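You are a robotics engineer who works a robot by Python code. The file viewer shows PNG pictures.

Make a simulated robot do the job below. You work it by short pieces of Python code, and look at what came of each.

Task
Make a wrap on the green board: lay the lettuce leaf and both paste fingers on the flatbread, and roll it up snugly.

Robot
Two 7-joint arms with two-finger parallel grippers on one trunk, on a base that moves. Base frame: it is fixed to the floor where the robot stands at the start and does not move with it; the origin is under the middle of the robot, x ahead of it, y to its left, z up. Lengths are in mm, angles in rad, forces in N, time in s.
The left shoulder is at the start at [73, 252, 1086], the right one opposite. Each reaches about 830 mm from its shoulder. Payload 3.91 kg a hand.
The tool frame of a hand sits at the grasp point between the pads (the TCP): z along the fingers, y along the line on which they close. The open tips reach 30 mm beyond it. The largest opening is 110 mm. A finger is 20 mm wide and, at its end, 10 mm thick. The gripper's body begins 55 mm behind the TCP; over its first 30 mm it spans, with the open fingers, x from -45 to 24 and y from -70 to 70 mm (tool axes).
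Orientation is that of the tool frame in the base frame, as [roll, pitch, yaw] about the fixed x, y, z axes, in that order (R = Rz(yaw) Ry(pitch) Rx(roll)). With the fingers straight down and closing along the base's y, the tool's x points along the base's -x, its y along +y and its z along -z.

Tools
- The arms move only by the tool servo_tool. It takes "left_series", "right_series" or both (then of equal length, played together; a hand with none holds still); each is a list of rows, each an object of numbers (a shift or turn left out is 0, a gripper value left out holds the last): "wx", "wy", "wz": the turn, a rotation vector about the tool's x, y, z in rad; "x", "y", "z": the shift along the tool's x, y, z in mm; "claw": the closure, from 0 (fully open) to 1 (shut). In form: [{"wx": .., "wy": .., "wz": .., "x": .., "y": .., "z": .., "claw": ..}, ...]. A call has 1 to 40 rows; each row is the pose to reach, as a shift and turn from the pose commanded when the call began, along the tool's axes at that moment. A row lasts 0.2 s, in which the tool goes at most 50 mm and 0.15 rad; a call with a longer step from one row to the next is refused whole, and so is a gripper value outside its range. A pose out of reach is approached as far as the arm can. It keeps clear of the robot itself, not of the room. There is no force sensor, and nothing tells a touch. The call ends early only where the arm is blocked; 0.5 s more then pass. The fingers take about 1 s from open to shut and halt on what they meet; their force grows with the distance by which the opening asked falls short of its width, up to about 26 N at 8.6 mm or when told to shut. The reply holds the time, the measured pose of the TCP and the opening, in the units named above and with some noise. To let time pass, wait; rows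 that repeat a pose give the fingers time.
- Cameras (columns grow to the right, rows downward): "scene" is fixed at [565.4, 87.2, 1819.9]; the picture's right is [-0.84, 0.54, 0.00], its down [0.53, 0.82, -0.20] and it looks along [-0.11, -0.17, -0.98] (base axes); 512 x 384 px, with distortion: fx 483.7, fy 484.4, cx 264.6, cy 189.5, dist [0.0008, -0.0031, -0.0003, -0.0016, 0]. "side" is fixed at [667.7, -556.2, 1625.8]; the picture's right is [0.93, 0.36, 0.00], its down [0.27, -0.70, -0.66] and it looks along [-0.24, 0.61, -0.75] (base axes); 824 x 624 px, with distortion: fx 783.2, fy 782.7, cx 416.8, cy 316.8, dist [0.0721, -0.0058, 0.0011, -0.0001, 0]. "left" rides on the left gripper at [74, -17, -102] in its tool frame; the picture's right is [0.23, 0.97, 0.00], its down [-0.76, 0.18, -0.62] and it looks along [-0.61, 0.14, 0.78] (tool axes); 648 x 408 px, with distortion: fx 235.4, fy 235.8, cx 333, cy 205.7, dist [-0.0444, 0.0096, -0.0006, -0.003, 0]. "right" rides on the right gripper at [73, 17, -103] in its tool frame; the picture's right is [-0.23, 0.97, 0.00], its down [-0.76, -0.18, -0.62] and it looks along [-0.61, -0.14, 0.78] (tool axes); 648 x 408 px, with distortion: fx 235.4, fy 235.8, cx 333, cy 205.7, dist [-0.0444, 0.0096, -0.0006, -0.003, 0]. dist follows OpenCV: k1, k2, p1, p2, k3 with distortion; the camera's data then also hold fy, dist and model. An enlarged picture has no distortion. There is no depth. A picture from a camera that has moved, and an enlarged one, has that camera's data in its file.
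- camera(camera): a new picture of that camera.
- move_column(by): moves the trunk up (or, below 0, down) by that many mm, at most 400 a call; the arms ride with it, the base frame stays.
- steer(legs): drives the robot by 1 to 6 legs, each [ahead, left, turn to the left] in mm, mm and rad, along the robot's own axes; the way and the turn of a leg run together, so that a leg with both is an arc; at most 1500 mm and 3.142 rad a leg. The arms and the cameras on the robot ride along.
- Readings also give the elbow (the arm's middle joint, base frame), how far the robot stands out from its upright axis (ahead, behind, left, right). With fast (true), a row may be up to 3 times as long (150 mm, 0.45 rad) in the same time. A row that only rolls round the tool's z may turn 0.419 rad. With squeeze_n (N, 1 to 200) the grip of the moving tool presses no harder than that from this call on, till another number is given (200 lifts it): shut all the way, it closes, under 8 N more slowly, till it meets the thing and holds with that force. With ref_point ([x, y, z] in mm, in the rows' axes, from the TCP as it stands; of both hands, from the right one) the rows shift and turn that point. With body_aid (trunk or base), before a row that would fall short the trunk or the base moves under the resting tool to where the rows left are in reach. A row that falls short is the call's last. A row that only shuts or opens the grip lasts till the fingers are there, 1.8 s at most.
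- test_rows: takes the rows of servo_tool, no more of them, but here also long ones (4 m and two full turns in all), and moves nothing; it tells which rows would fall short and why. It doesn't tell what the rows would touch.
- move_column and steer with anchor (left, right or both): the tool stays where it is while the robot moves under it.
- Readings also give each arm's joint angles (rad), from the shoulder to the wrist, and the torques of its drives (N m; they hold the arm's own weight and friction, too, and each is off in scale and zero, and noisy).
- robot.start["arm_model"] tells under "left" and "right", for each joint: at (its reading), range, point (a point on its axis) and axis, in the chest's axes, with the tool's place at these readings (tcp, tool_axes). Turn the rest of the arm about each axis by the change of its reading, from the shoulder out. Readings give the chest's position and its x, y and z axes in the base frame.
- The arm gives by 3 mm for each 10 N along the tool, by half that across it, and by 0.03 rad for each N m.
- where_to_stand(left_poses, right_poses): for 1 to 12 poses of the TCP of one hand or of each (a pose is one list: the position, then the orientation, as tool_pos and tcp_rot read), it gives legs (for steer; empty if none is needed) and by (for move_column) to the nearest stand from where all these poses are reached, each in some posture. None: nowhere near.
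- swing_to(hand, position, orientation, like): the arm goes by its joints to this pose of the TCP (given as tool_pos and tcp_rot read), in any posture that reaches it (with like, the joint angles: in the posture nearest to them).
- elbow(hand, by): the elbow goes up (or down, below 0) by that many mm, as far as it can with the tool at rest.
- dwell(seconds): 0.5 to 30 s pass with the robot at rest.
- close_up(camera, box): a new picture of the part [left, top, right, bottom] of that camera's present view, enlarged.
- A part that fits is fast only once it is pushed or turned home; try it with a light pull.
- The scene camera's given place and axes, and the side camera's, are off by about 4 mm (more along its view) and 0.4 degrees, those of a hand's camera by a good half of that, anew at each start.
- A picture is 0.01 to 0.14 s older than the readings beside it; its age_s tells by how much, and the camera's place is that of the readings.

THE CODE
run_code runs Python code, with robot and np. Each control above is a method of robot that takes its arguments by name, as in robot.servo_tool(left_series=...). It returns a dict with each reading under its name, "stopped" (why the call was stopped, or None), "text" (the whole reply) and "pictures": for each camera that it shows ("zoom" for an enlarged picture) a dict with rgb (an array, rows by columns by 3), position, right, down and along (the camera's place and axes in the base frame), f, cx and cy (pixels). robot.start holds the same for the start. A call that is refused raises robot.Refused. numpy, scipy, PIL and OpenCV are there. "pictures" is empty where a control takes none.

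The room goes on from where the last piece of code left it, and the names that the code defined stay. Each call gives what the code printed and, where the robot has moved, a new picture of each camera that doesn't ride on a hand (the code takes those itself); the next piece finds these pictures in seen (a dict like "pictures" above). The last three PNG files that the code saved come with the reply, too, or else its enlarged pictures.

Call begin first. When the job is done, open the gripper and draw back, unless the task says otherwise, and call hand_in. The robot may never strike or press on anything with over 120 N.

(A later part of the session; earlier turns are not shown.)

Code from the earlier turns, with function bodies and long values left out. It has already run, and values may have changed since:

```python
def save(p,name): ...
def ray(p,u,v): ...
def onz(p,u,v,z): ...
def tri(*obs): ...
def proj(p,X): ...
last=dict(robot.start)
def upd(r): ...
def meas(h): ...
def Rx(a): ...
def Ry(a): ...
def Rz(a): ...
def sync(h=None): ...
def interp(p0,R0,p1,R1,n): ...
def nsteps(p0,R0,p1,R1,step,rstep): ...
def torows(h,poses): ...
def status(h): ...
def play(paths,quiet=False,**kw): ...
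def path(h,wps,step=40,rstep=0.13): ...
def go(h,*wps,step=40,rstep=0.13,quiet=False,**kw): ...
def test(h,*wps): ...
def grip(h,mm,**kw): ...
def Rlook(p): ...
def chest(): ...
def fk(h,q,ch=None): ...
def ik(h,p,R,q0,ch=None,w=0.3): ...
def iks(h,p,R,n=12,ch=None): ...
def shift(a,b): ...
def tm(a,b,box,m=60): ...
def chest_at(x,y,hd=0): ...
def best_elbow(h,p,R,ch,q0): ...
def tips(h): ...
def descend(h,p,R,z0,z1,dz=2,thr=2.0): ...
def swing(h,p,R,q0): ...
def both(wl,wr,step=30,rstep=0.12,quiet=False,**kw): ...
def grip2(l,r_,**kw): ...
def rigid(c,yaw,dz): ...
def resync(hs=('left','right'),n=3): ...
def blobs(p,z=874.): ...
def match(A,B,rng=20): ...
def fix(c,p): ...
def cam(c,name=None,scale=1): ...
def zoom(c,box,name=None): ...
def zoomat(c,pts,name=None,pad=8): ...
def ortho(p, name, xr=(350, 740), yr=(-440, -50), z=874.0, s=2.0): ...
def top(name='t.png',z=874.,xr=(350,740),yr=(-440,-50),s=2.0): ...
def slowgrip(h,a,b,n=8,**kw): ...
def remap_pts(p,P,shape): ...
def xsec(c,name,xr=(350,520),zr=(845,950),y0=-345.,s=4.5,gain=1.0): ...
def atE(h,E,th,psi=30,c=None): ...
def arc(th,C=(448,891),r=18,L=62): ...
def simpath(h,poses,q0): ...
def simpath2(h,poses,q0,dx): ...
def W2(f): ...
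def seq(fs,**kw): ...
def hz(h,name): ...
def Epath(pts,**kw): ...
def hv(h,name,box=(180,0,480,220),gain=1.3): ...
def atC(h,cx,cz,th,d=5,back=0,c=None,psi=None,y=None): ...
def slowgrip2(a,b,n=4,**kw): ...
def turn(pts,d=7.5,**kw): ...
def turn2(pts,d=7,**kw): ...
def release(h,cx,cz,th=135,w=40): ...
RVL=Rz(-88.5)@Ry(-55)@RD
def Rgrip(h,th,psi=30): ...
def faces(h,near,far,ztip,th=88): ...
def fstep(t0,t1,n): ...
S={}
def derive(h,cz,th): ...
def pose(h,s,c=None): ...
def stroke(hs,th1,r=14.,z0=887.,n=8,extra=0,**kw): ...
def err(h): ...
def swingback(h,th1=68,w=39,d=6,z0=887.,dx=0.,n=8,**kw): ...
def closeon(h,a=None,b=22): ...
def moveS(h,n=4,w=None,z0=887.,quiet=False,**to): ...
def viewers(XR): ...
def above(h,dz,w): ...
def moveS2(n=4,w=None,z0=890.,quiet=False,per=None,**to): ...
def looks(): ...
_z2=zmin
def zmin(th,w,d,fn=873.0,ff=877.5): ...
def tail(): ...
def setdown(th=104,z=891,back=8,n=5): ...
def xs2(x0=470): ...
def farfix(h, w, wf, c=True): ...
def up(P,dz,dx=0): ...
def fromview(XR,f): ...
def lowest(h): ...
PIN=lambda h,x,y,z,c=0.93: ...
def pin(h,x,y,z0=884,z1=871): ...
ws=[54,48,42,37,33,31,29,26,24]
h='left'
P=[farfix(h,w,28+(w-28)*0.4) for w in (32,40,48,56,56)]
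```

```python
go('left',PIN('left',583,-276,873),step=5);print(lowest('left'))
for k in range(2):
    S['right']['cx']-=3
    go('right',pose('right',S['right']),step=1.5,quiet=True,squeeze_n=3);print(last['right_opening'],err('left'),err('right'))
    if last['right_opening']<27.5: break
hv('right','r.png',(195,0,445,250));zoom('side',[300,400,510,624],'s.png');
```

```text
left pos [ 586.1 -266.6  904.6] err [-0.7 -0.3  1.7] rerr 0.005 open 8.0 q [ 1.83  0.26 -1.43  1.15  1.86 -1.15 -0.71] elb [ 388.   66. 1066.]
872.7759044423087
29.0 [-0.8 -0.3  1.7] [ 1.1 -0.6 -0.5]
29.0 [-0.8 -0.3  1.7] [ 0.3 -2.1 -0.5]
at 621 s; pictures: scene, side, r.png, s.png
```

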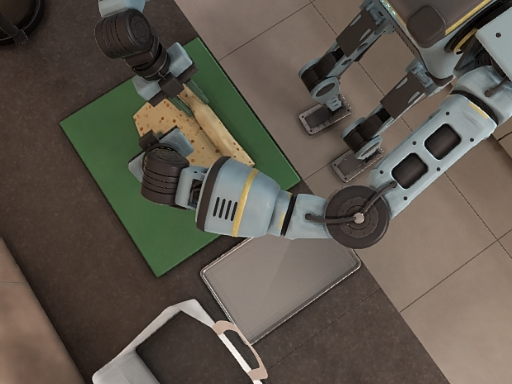

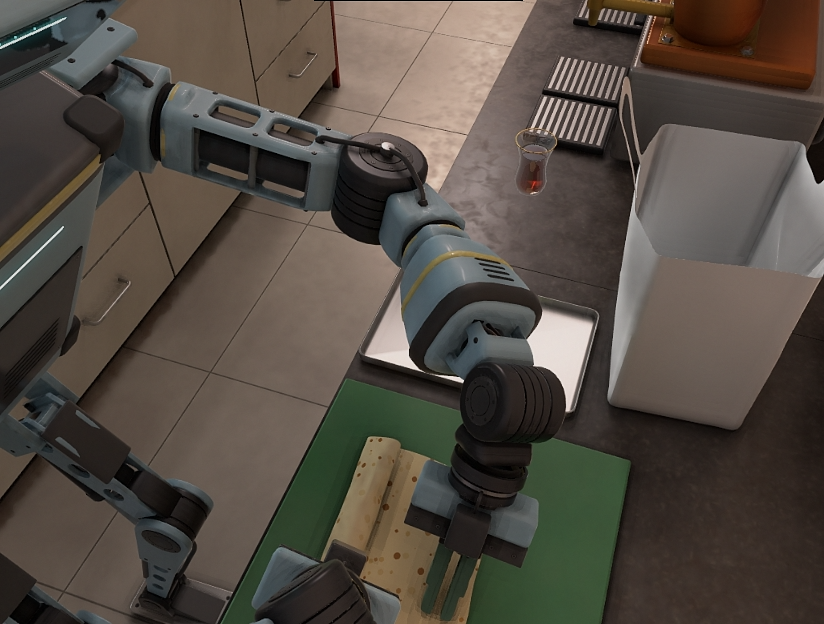

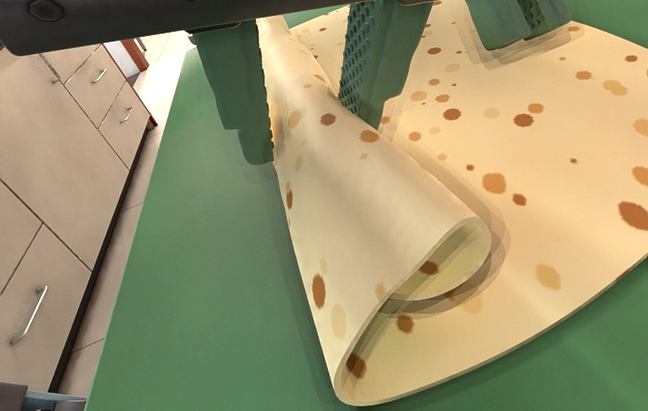

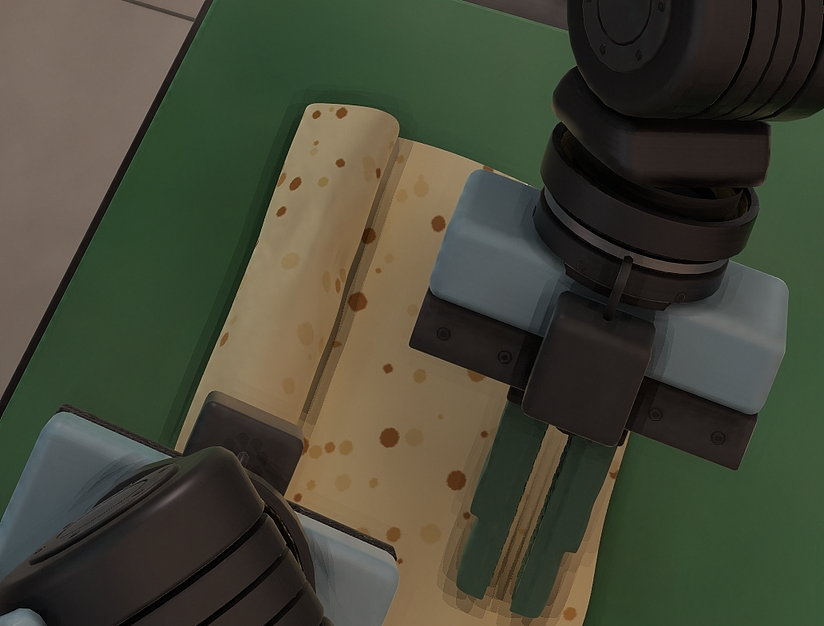

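```python
go('left',PIN('left',583,-276,890),step=5,quiet=True)
XR=475
go('left',PIN('left',575,-220,940,0.5),((XR-15,-62,960),RVL,0.0),((XR-15,-62,913),RVL,0.0),step=25,rstep=0.1)
xsec('left','x.png',xr=(430,560),zr=(855,930),y0=-132.,s=6,gain=1.3)
top('t.png',xr=(420,680),yr=(-400,-90),s=2.5);tail();print(S)
```

```text
left pos [456.  -61.4 913.2] err [-4.   0.6  0.2] rerr 0.005 open 109.6 q [ 1.5   1.1  -1.23  1.93  2.1  -0.89 -1.07] elb [ 218.  288. 1049.]
tail [592.8, 598.8, 600.2]
{'left': {'cx': 482, 'cz': 894.0, 'th': 105, 'd': 6, 'y': -195, 'w': 29.2}, 'right': {'cx': 481, 'cz': 893, 'th': 105, 'd': 6, 'y': -302, 'w': 29.4}}
at 625 s; pictures: scene, side, x.png, t.png
```

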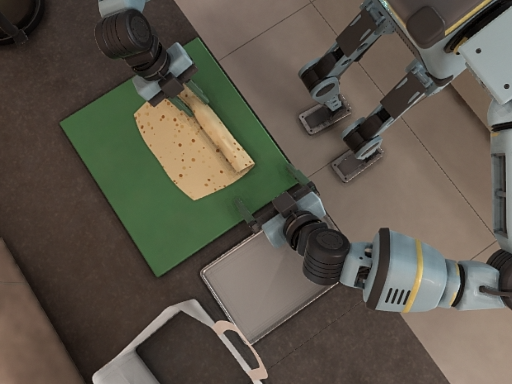

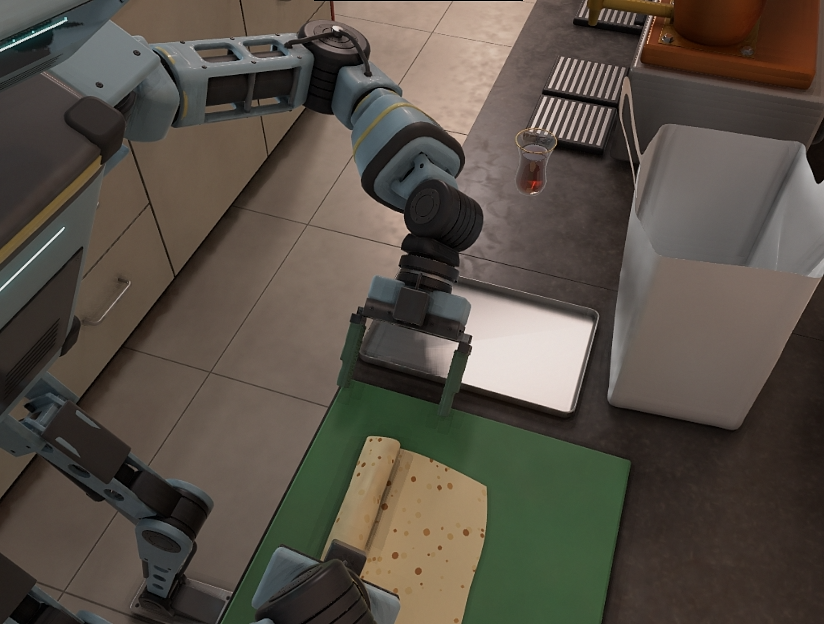

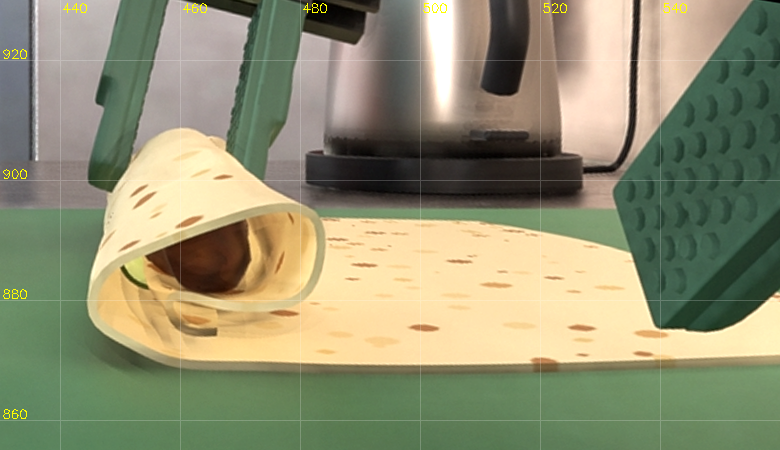

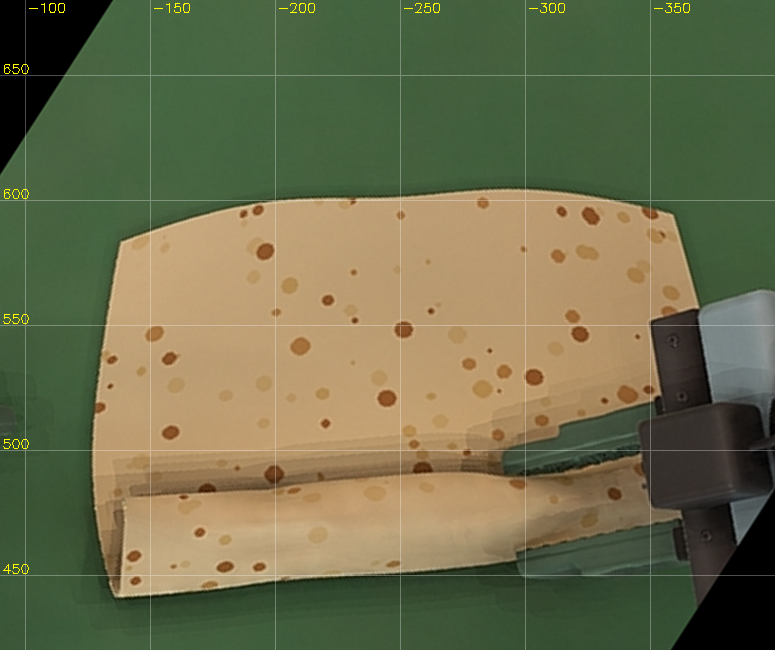

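```python
def zmin(th,w,d,fn=873.0,ff=876.7): return _z2(th,w,d,fn,ff)
h='left'
S[h].update(cx=471,cz=891,th=88,d=5,y=-195)
go(h,((XR-15,-62,960),RVL,0.4),above(h,55,52),step=25,rstep=0.1)
resync((h,))
go(h,above(h,30,52),above(h,0,52),step=8)
hv('left','l0.png',(215,0,465,250))
moveS(h,n=4,w=46,z0=890.5,th=73)
closeon(h,b=23)
hv('left','l.png',(215,0,465,250))
swingback('right',88,w=52,d=5,n=4,dx=0,z0=890.5)
hv('right','r.png',(195,0,445,250));tail();
```

```text
left pos [ 468.9 -190.8  968. ] err [-1.1 -1.  -0.7] rerr 0.007 open 81.9 q [ 1.96  0.64 -1.44  1.94  1.61 -1.19 -0.26] elb [ 347.  183. 1104.]
left resync [-2.3  0.1 -0.7] 0.003
left pos [ 471.6 -191.   914.4] err [ 1.6 -1.2  0.7] rerr 0.003 open 51.9 q [ 1.86  0.64 -1.49  1.92  1.52 -1.11 -0.29] elb [ 341.  183. 1084.]
left pos [ 464.6 -190.5  914.1] err [ 0.5 -0.4  1.6] rerr 0.004 open 48.8 q [ 1.89  0.69 -1.56  2.1   1.18 -1.04 -0.12] elb [ 336.  195. 1082.]
left opening 29.0 None
opened 51.8 [ 0.8 -0.3 -1.6]
right pos [ 481.1 -308.3  913. ] err [ 0.7 -1.  -0.2] rerr 0.005 open 51.8 q [ 2.06  0.64 -1.72  1.86  1.72 -0.96 -0.48] elb [ 345. -669. 1126.]
right {'cx': 481.0, 'cz': 890.5, 'th': 88.0, 'd': 5.0, 'y': -302.0, 'w': 29.4}
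tail [592.5, 598.8, 600.2]
at 638 s; pictures: scene, side, l0.png, l.png, r.png
```

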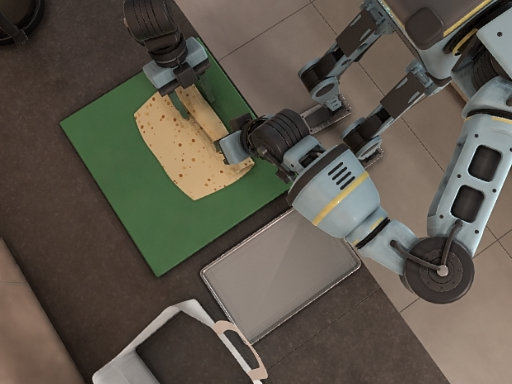

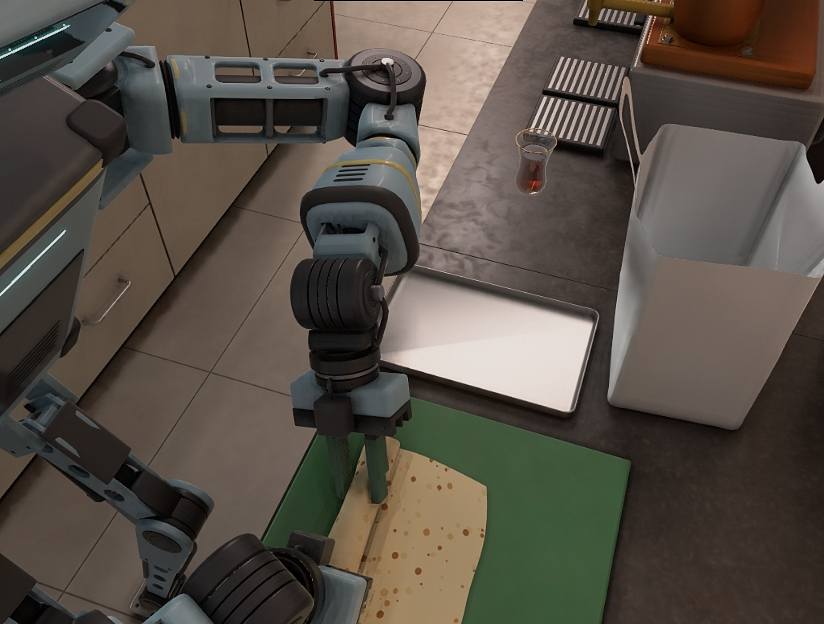

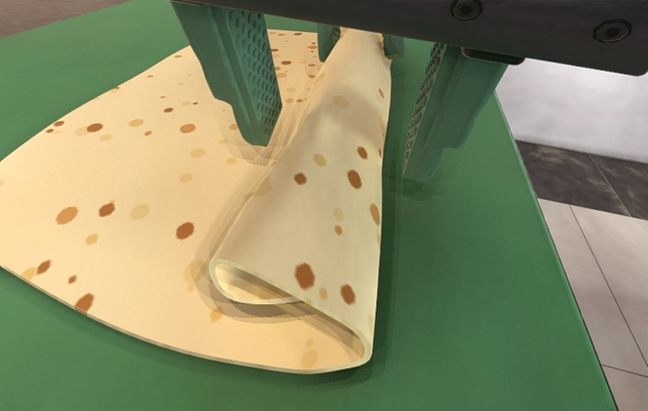

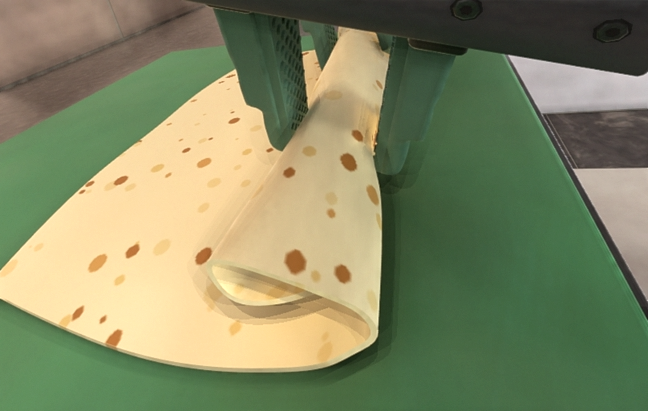

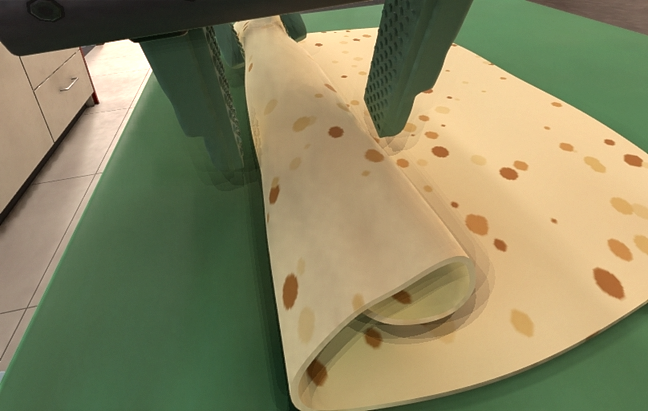

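```python
moveS('right',n=4,w=47,z0=890.5,th=73,cx=483)
closeon('right',b=23)
stroke(('left','right'),112,r=15,z0=890.5,n=9,squeeze_n=3);tail()
hv('left','l0.png',(215,0,465,250))
swingback('left',88,w=52,d=5,n=5,dx=0,z0=890.5);tail()
hv('left','l.png',(215,0,465,250));zoom('side',[300,400,510,624],'s.png');
```

```text
right pos [ 478.5 -309.7  911. ] err [ 1.9 -2.1 -1.6] rerr 0.003 open 47.1 q [ 2.1   0.69 -1.8   2.04  1.35 -0.83 -0.27] elb [ 335. -687. 1133.]
right opening 33.0 None
left pos [ 490.6 -188.9  913.7] err [ 1.1  0.3 -1.3] rerr 0.005 open 28.3 q [ 1.84  0.52 -1.44  1.54  1.95 -1.34 -0.48] elb [ 362.  145. 1072.]
right pos [ 501.9 -308.4  916.2] err [-0.  -1.7  0.5] rerr 0.005 open 33.0 q [ 2.    0.48 -1.67  1.44  2.15 -1.3  -0.7 ] elb [ 369. -626. 1110.]
left {'cx': 481.2, 'cz': 893.9, 'th': 112.0, 'd': 5.0, 'y': -195.0, 'w': 29.2}
right {'cx': 493.2, 'cz': 894.7, 'th': 112.0, 'd': 5.0, 'y': -302.0, 'w': 29.4}
tail [588.8, 595.5, 597.8]
opened 51.5 [ 1.1 -0.4  0.2]
left pos [ 480.7 -190.1  912.6] err [ 0.5 -0.3 -0.6] rerr 0.007 open 51.5 q [ 1.89  0.64 -1.52  1.89  1.54 -1.09 -0.31] elb [ 343.  182. 1086.]
left {'cx': 481.2, 'cz': 890.5, 'th': 88.0, 'd': 5.0, 'y': -195.0, 'w': 29.2}
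tail [588.8, 595.5, 598.0]
at 645 s; pictures: scene, side, l0.png, l.png, s.png
```

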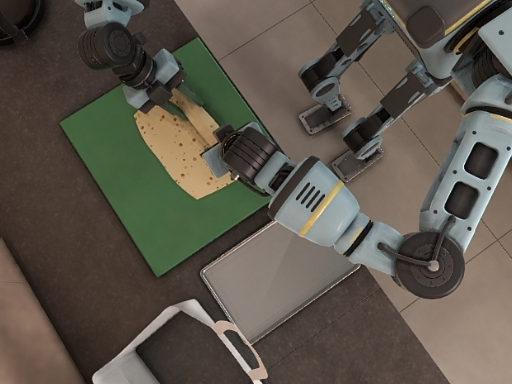

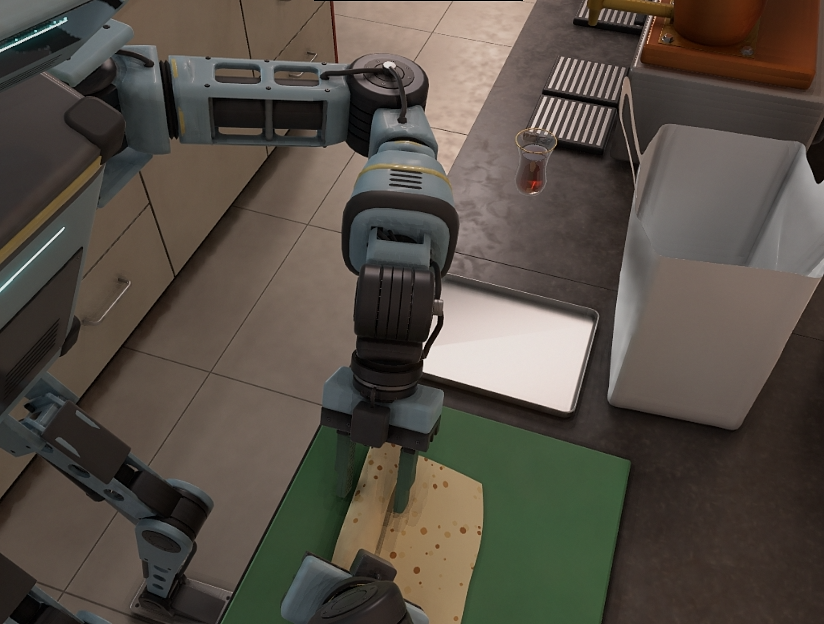

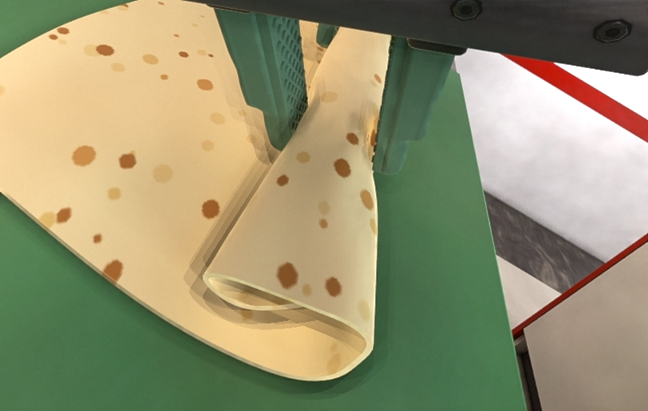

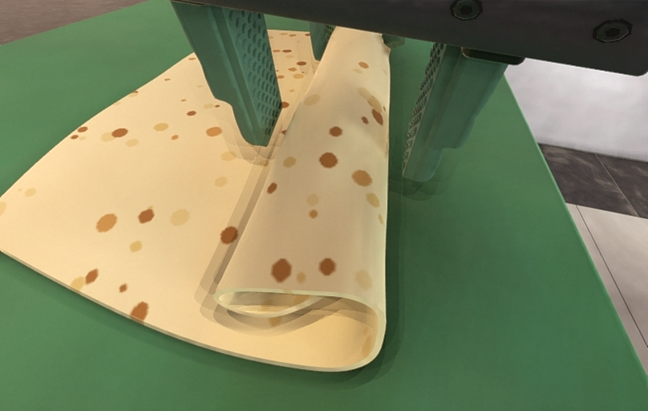

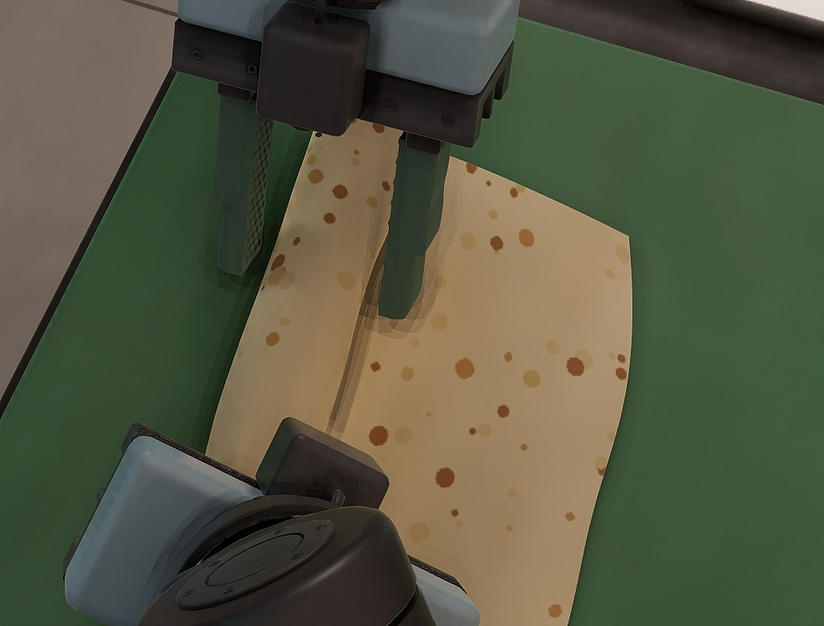

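```python
Z0=890.5
def regrip(h,dx=0,w1=53,w2=48,first=True,pic=None,b=23,th=73):
    if first: swingback(h,88,w=w1,d=5,n=4,dx=dx,z0=Z0,quiet=True)
    if pic: hv(h,pic,(215,0,465,250) if h=='left' else (195,0,445,250))
    moveS(h,n=4,w=w2,z0=Z0,th=th,quiet=True)
    closeon(h,b=b)
regrip('left',first=False);regrip('right',pic='r0.png');tail()
stroke(('left','right'),112,r=16,z0=Z0,n=9,squeeze_n=3);tail()
swingback('left',88,w=53,d=5,n=5,dx=0,z0=Z0);tail()
hv('left','l.png',(215,0,465,250));zoom('side',[300,400,510,624],'s.png');
```

```text
left opening 30.3 None
opened 52.8 [ 0.7 -1.8  0.2]
right {'cx': 493.2, 'cz': 890.5, 'th': 88.0, 'd': 5.0, 'y': -302.0, 'w': 29.4}
right opening 31.9 None
tail [589.2, 596.2, 598.2]
left pos [ 501.1 -189.8  916.1] err [ 0.7 -0.6  1. ] rerr 0.003 open 30.0 q [ 1.85  0.5  -1.45  1.49  1.96 -1.35 -0.52] elb [ 364.  142. 1072.]
right pos [ 514.1 -308.1  916.3] err [ 1.3 -1.4  0.8] rerr 0.002 open 31.2 q [ 2.    0.46 -1.68  1.38  2.16 -1.31 -0.72] elb [ 370. -618. 1110.]
left {'cx': 492.1, 'cz': 894.0, 'th': 112.0, 'd': 5.0, 'y': -195.0, 'w': 29.2}
right {'cx': 504.1, 'cz': 894.5, 'th': 112.0, 'd': 5.0, 'y': -302.0, 'w': 29.4}
tail [585.8, 593.0, 595.5]
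opened 52.7 [ 2.1 -1.5  0.2]
left pos [ 492.6 -191.9  914.8] err [ 1.5 -2.1  1.6] rerr 0.002 open 52.7 q [ 1.9   0.62 -1.52  1.83  1.57 -1.1  -0.35] elb [ 349.  176. 1086.]
left {'cx': 492.1, 'cz': 890.5, 'th': 88.0, 'd': 5.0, 'y': -195.0, 'w': 29.2}
tail [585.8, 593.0, 595.5]
at 659 s; pictures: scene, side, r0.png, l.png, s.png
```

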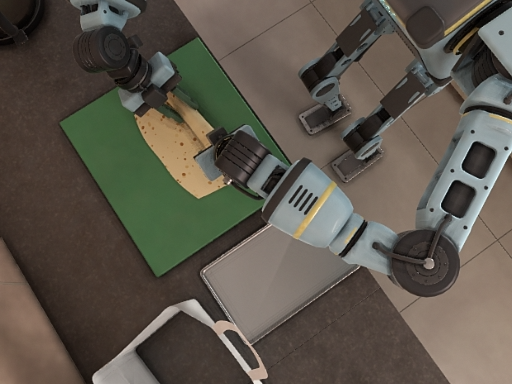

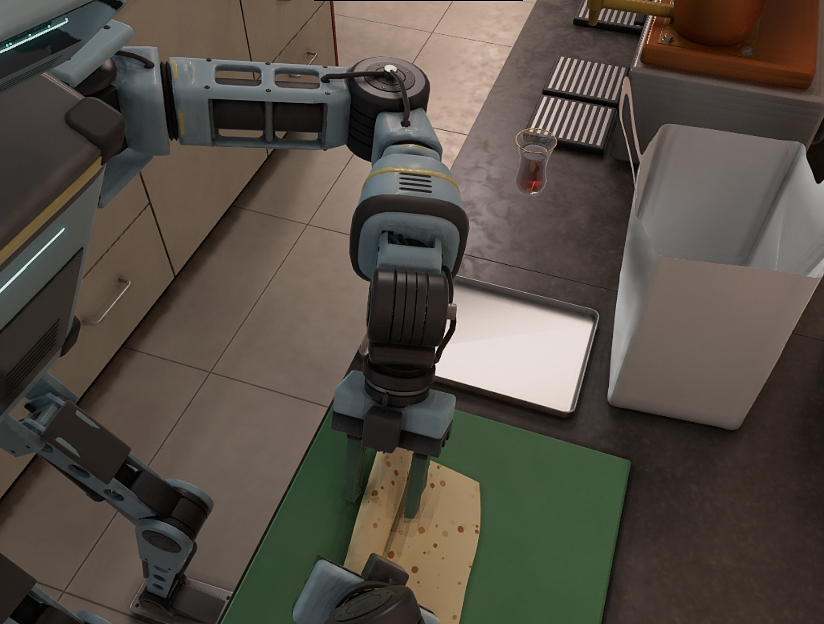

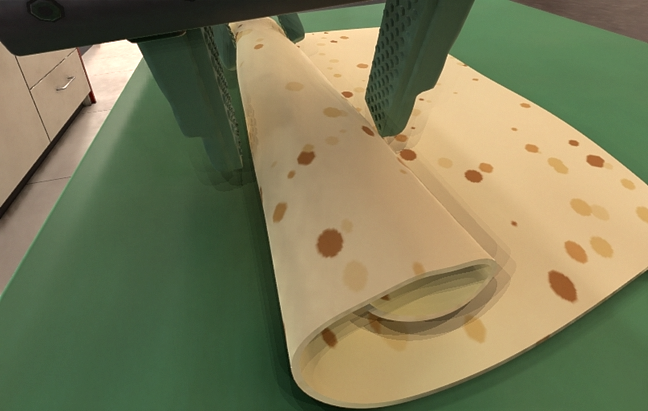

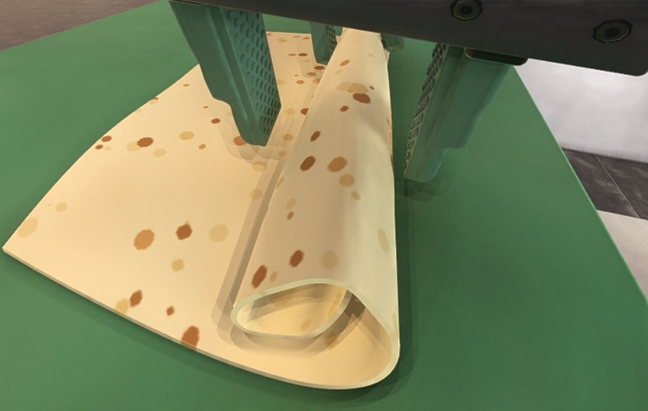

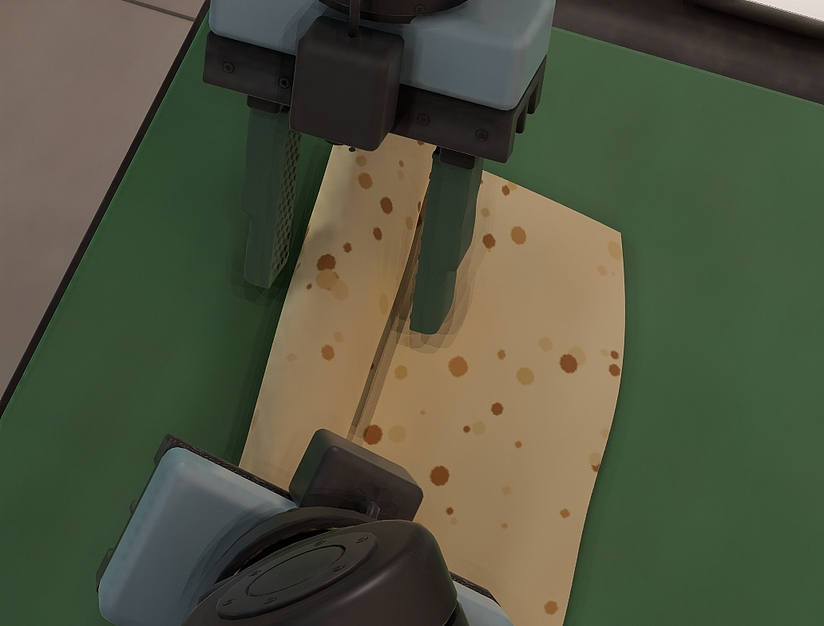

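```python
S['left']['cx']-=1
def cycle(r=17,th1=112,last_open=True):
    regrip('left',first=False);regrip('right',pic='r0.png');tail()
    stroke(('left','right'),th1,r=r,z0=Z0,n=9,squeeze_n=3);tail()
    if last_open: swingback('left',88,w=54,d=5,n=5,dx=0,z0=Z0);tail()
    hv('left','l.png',(215,0,465,250));zoom('side',[300,400,510,624],'s.png')
Z0=891;cycle()
```

```text
left opening 24.2 None
opened 53.2 [ 0.7 -1.3 -0.2]
right {'cx': 504.1, 'cz': 891.0, 'th': 88.0, 'd': 5.0, 'y': -302.0, 'w': 29.4}
right opening 26.8 None
tail [586.2, 593.5, 595.8]
left pos [ 512.6 -189.4  915.6] err [ 1.7 -0.2  1.5] rerr 0.004 open 24.3 q [ 1.87  0.48 -1.47  1.43  1.99 -1.35 -0.56] elb [ 370.  136. 1075.]
right pos [ 524.1 -307.6  913.8] err [-0.3 -0.9 -0.8] rerr 0.002 open 24.6 q [ 2.    0.44 -1.68  1.32  2.18 -1.32 -0.76] elb [ 376. -610. 1112.]
left {'cx': 502.7, 'cz': 893.1, 'th': 112.0, 'd': 5.0, 'y': -195.0, 'w': 29.2}
right {'cx': 515.7, 'cz': 893.5, 'th': 112.0, 'd': 5.0, 'y': -302.0, 'w': 29.4}
tail [584.5, 591.5, 594.0]
opened 54.3 [0.9 0.2 1.6]
left pos [ 503.6 -190.5  915.8] err [ 1.9 -0.7  2.1] rerr 0.002 open 54.3 q [ 1.92  0.6  -1.54  1.79  1.61 -1.08 -0.39] elb [ 352.  168. 1094.]
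left {'cx': 502.7, 'cz': 891.0, 'th': 88.0, 'd': 5.0, 'y': -195.0, 'w': 29.2}
tail [584.5, 591.5, 594.0]
at 678 s; pictures: scene, side, r0.png, l.png, s.png
```

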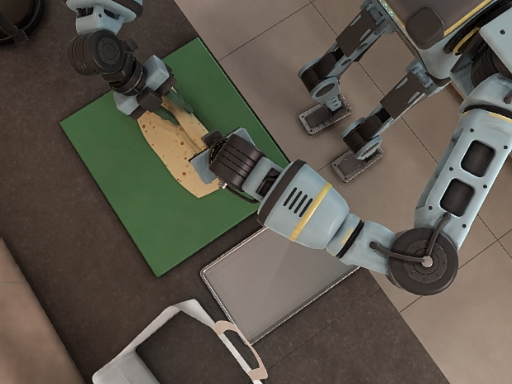

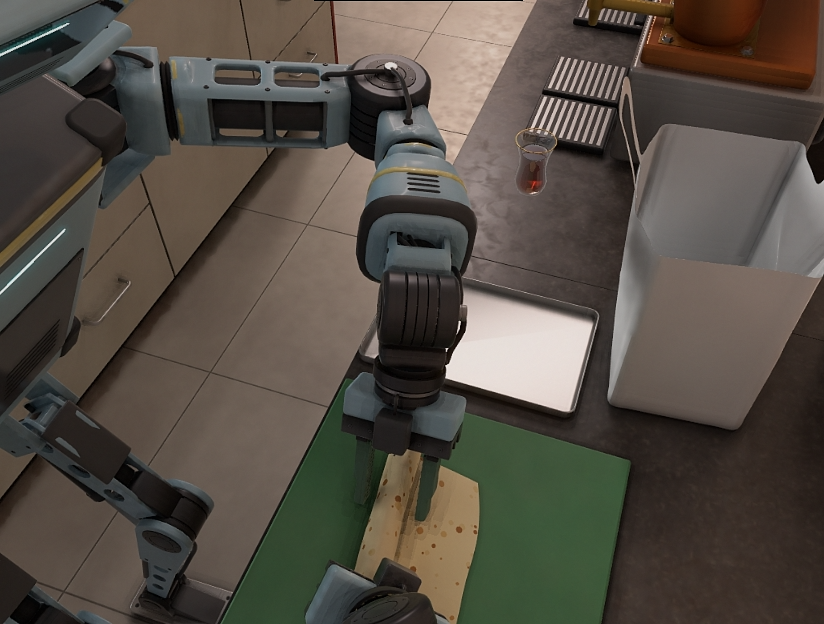

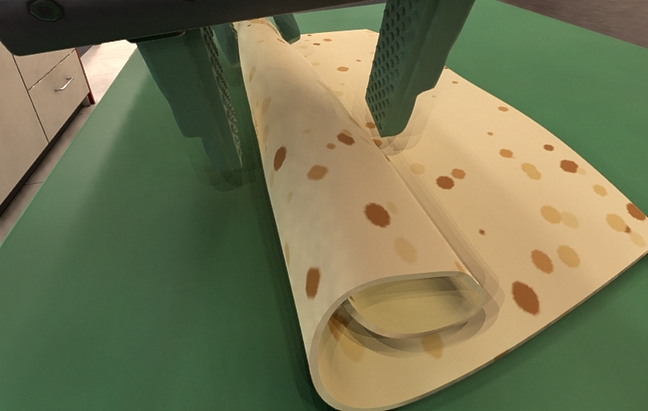

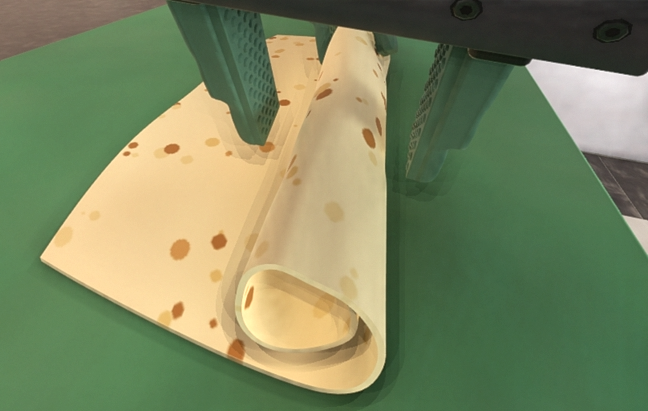

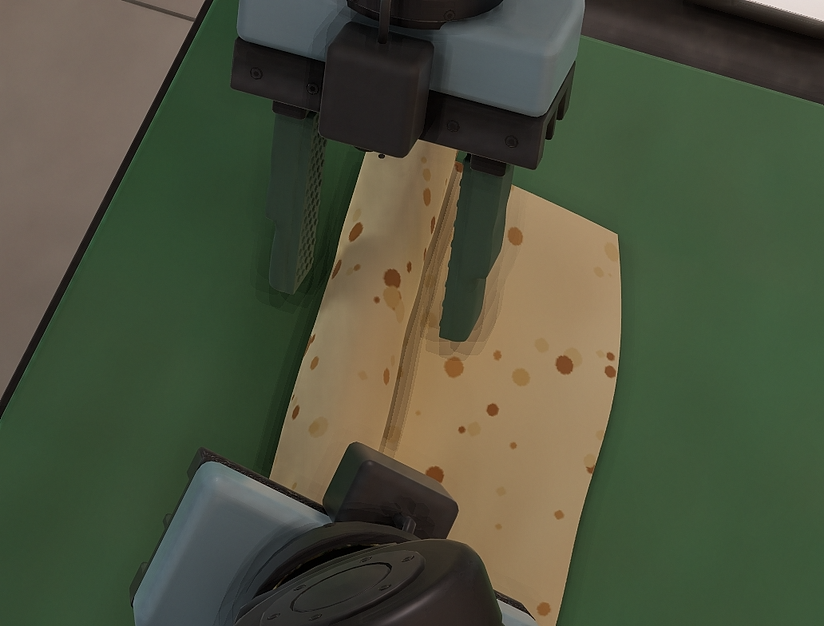

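```python
Z0=890
def cycle(r=17,th1=112,last_open=True,dxr=0):
    resync(('left',),n=2)
    regrip('left',first=False)
    swingback('right',88,w=54,d=5,n=4,dx=dxr,z0=Z0,quiet=True);hv('right','r0.png',(195,0,445,250));print(err('right'))
    regrip('right',first=False);tail()
    stroke(('left','right'),th1,r=r,z0=Z0,n=9,squeeze_n=3);tail()
    if last_open: swingback('left',88,w=54,d=5,n=5,dx=0,z0=Z0);tail()
    hv('left','l.png',(215,0,465,250));zoom('side',[300,400,510,624],'s.png')
cycle()
```

```text
left resync [ 1.9 -0.7  2. ] 0.003
left opening 25.4 None
opened 53.6 [-0.1  0.1 -1. ]
right {'cx': 515.7, 'cz': 890.0, 'th': 88.0, 'd': 5.0, 'y': -302.0, 'w': 29.4}
[ 1.1 -0.9 -0.7]
right opening 31.0 None
tail [585.2, 592.2, 594.8]
left pos [ 521.1 -190.1  913.2] err [-1.4 -0.9 -1. ] rerr 0.007 open 24.5 q [ 1.87  0.46 -1.48  1.39  2.   -1.36 -0.58] elb [ 370.  128. 1079.]
right pos [ 536.3 -307.6  915.9] err [ 0.3 -0.9  0.5] rerr 0.005 open 27.0 q [ 2.01  0.4  -1.69  1.25  2.2  -1.35 -0.79] elb [ 381. -601. 1114.]
left {'cx': 514.2, 'cz': 893.2, 'th': 112.0, 'd': 5.0, 'y': -195.0, 'w': 29.2}
right {'cx': 527.2, 'cz': 894.3, 'th': 112.0, 'd': 5.0, 'y': -302.0, 'w': 29.4}
tail [581.2, 589.0, 592.0]
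opened 54.4 [-0.3 -0.6 -0.3]
left pos [ 512.4 -188.   912.6] err [-0.8  1.8 -0.1] rerr 0.009 open 54.4 q [ 1.93  0.6  -1.56  1.76  1.61 -1.07 -0.42] elb [ 354.  169. 1096.]
left {'cx': 514.2, 'cz': 890.0, 'th': 88.0, 'd': 5.0, 'y': -195.0, 'w': 29.2}
tail [581.5, 589.2, 592.5]
at 693 s; pictures: scene, side, r0.png, l.png, s.png
```

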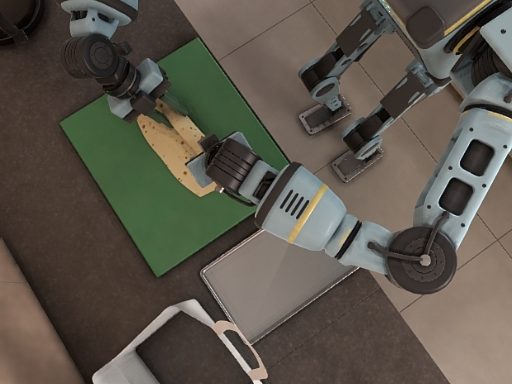

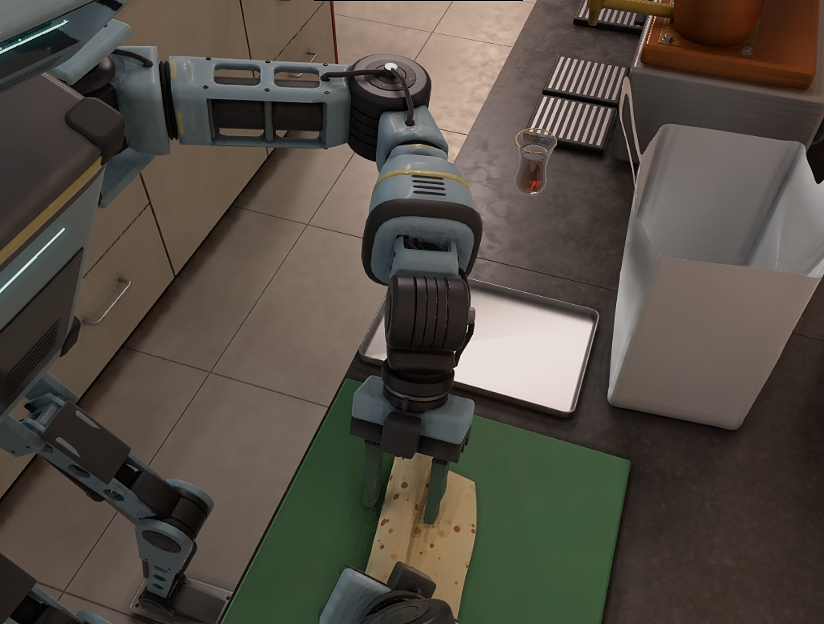

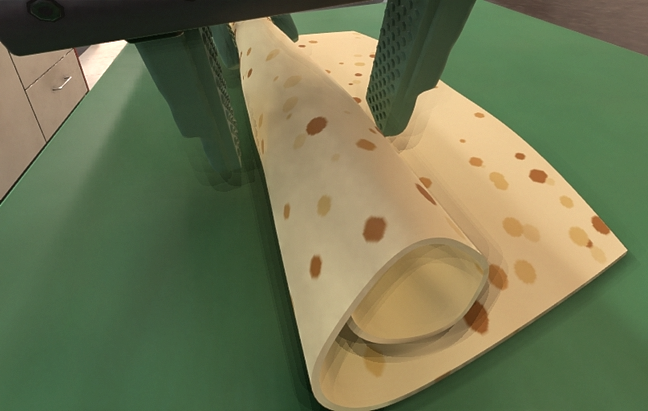

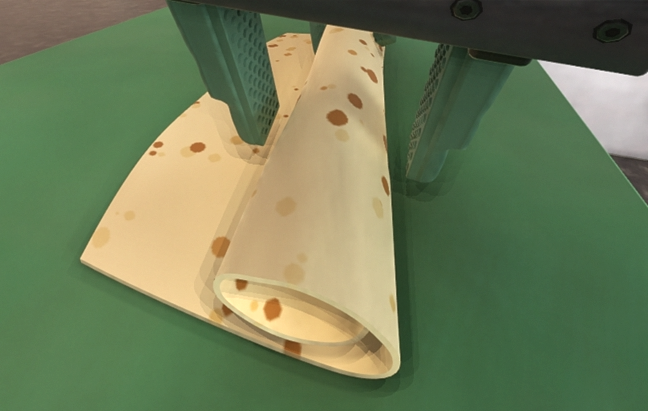

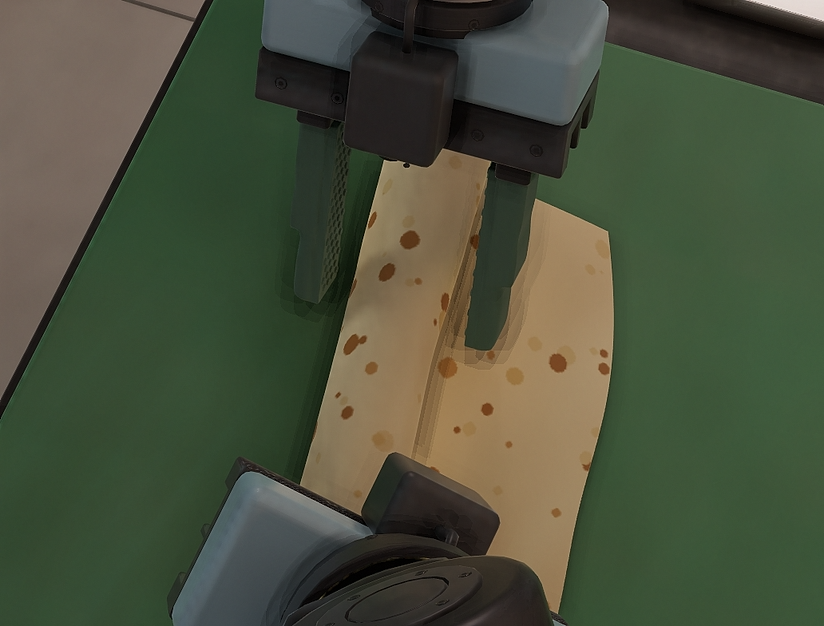

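```python
cycle(dxr=0)
```

```text
left resync [-0.8  1.7 -0.2] 0.006
left opening 31.3 None
opened 53.9 [ 0.  -2.   0.1]
right {'cx': 527.2, 'cz': 890.0, 'th': 88.0, 'd': 5.0, 'y': -302.0, 'w': 29.4}
[ 0.1 -2.3 -0.4]
right opening 31.9 None
tail [583.0, 590.8, 593.8]
left pos [ 535.  -191.4  914.5] err [ 0.9 -2.2 -0.9] rerr 0.004 open 25.0 q [ 1.89  0.43 -1.5   1.3   2.03 -1.37 -0.63] elb [ 376.  119. 1082.]
right pos [ 548.2 -308.5  915.4] err [ 0.7 -1.8 -0.1] rerr 0.004 open 29.2 q [ 2.02  0.37 -1.7   1.18  2.22 -1.38 -0.83] elb [ 380. -591. 1115.]
left {'cx': 525.8, 'cz': 894.4, 'th': 112.0, 'd': 5.0, 'y': -195.0, 'w': 29.2}
right {'cx': 538.8, 'cz': 894.5, 'th': 112.0, 'd': 5.0, 'y': -302.0, 'w': 29.4}
tail [581.5, 589.2, 592.5]
opened 54.1 [ 0.6 -2.6 -0.5]
left pos [ 524.8 -192.8  912.1] err [ 0.  -3.  -0.6] rerr 0.006 open 54.1 q [ 1.95  0.57 -1.58  1.7   1.66 -1.06 -0.46] elb [ 357.  162. 1097.]
left {'cx': 525.8, 'cz': 890.0, 'th': 88.0, 'd': 5.0, 'y': -195.0, 'w': 29.2}
tail [581.2, 589.2, 592.5]
at 708 s; pictures: scene, side, r0.png, l.png, s.png
```

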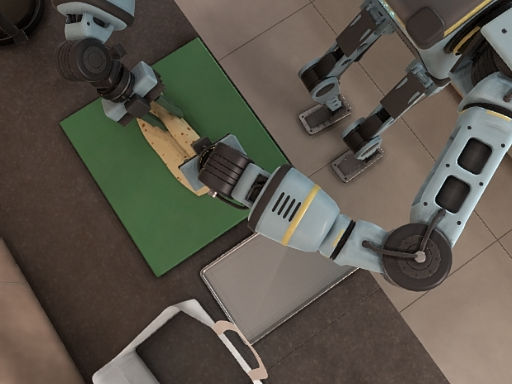

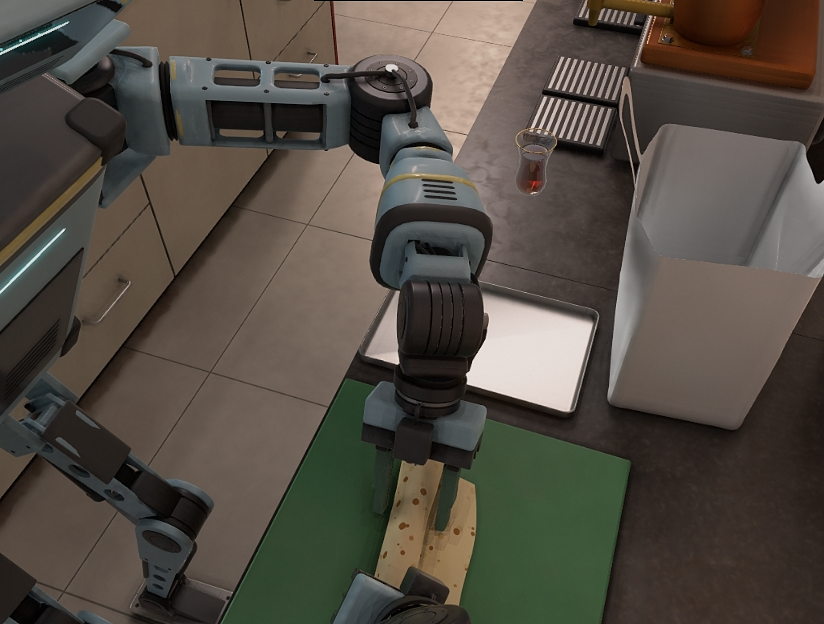

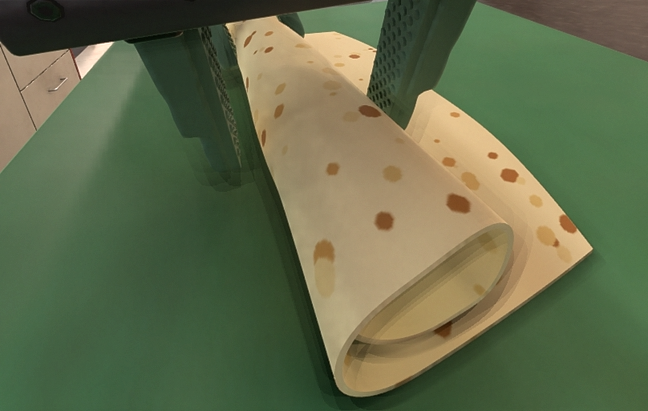

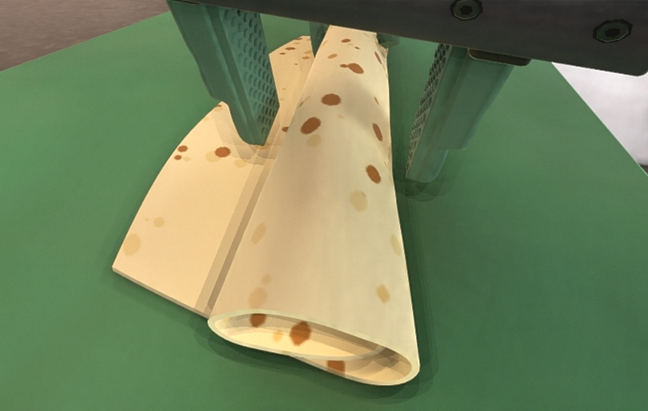

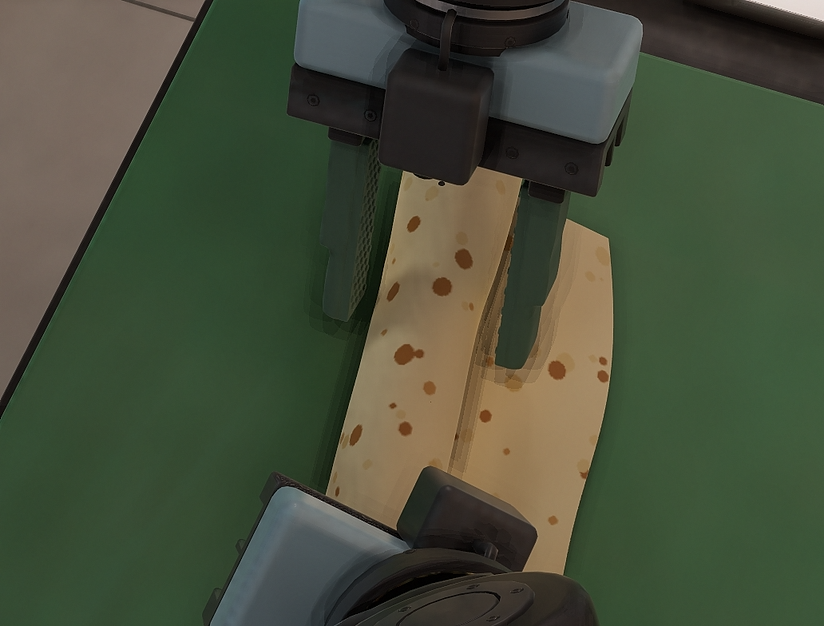

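```python
h='left'
go(h,above(h,55,54),step=12,quiet=True)
XR=522
go('left',((XR-15,-62,960),RVL,0.0),((XR-15,-62,913),RVL,0.0),step=25,rstep=0.1)
xsec('left','x.png',xr=(470,600),zr=(855,930),y0=-132.,s=6,gain=1.3)
top('t.png',xr=(420,680),yr=(-400,-90),s=2.5);
```

```text
left pos [505.8 -64.6 909.5] err [-1.2 -2.6 -3.5] rerr 0.003 open 110.0 q [ 1.6   0.99 -1.31  1.72  2.17 -0.93 -1.16] elb [ 254.  270. 1047.]
at 712 s; pictures: scene, side, x.png, t.png
```

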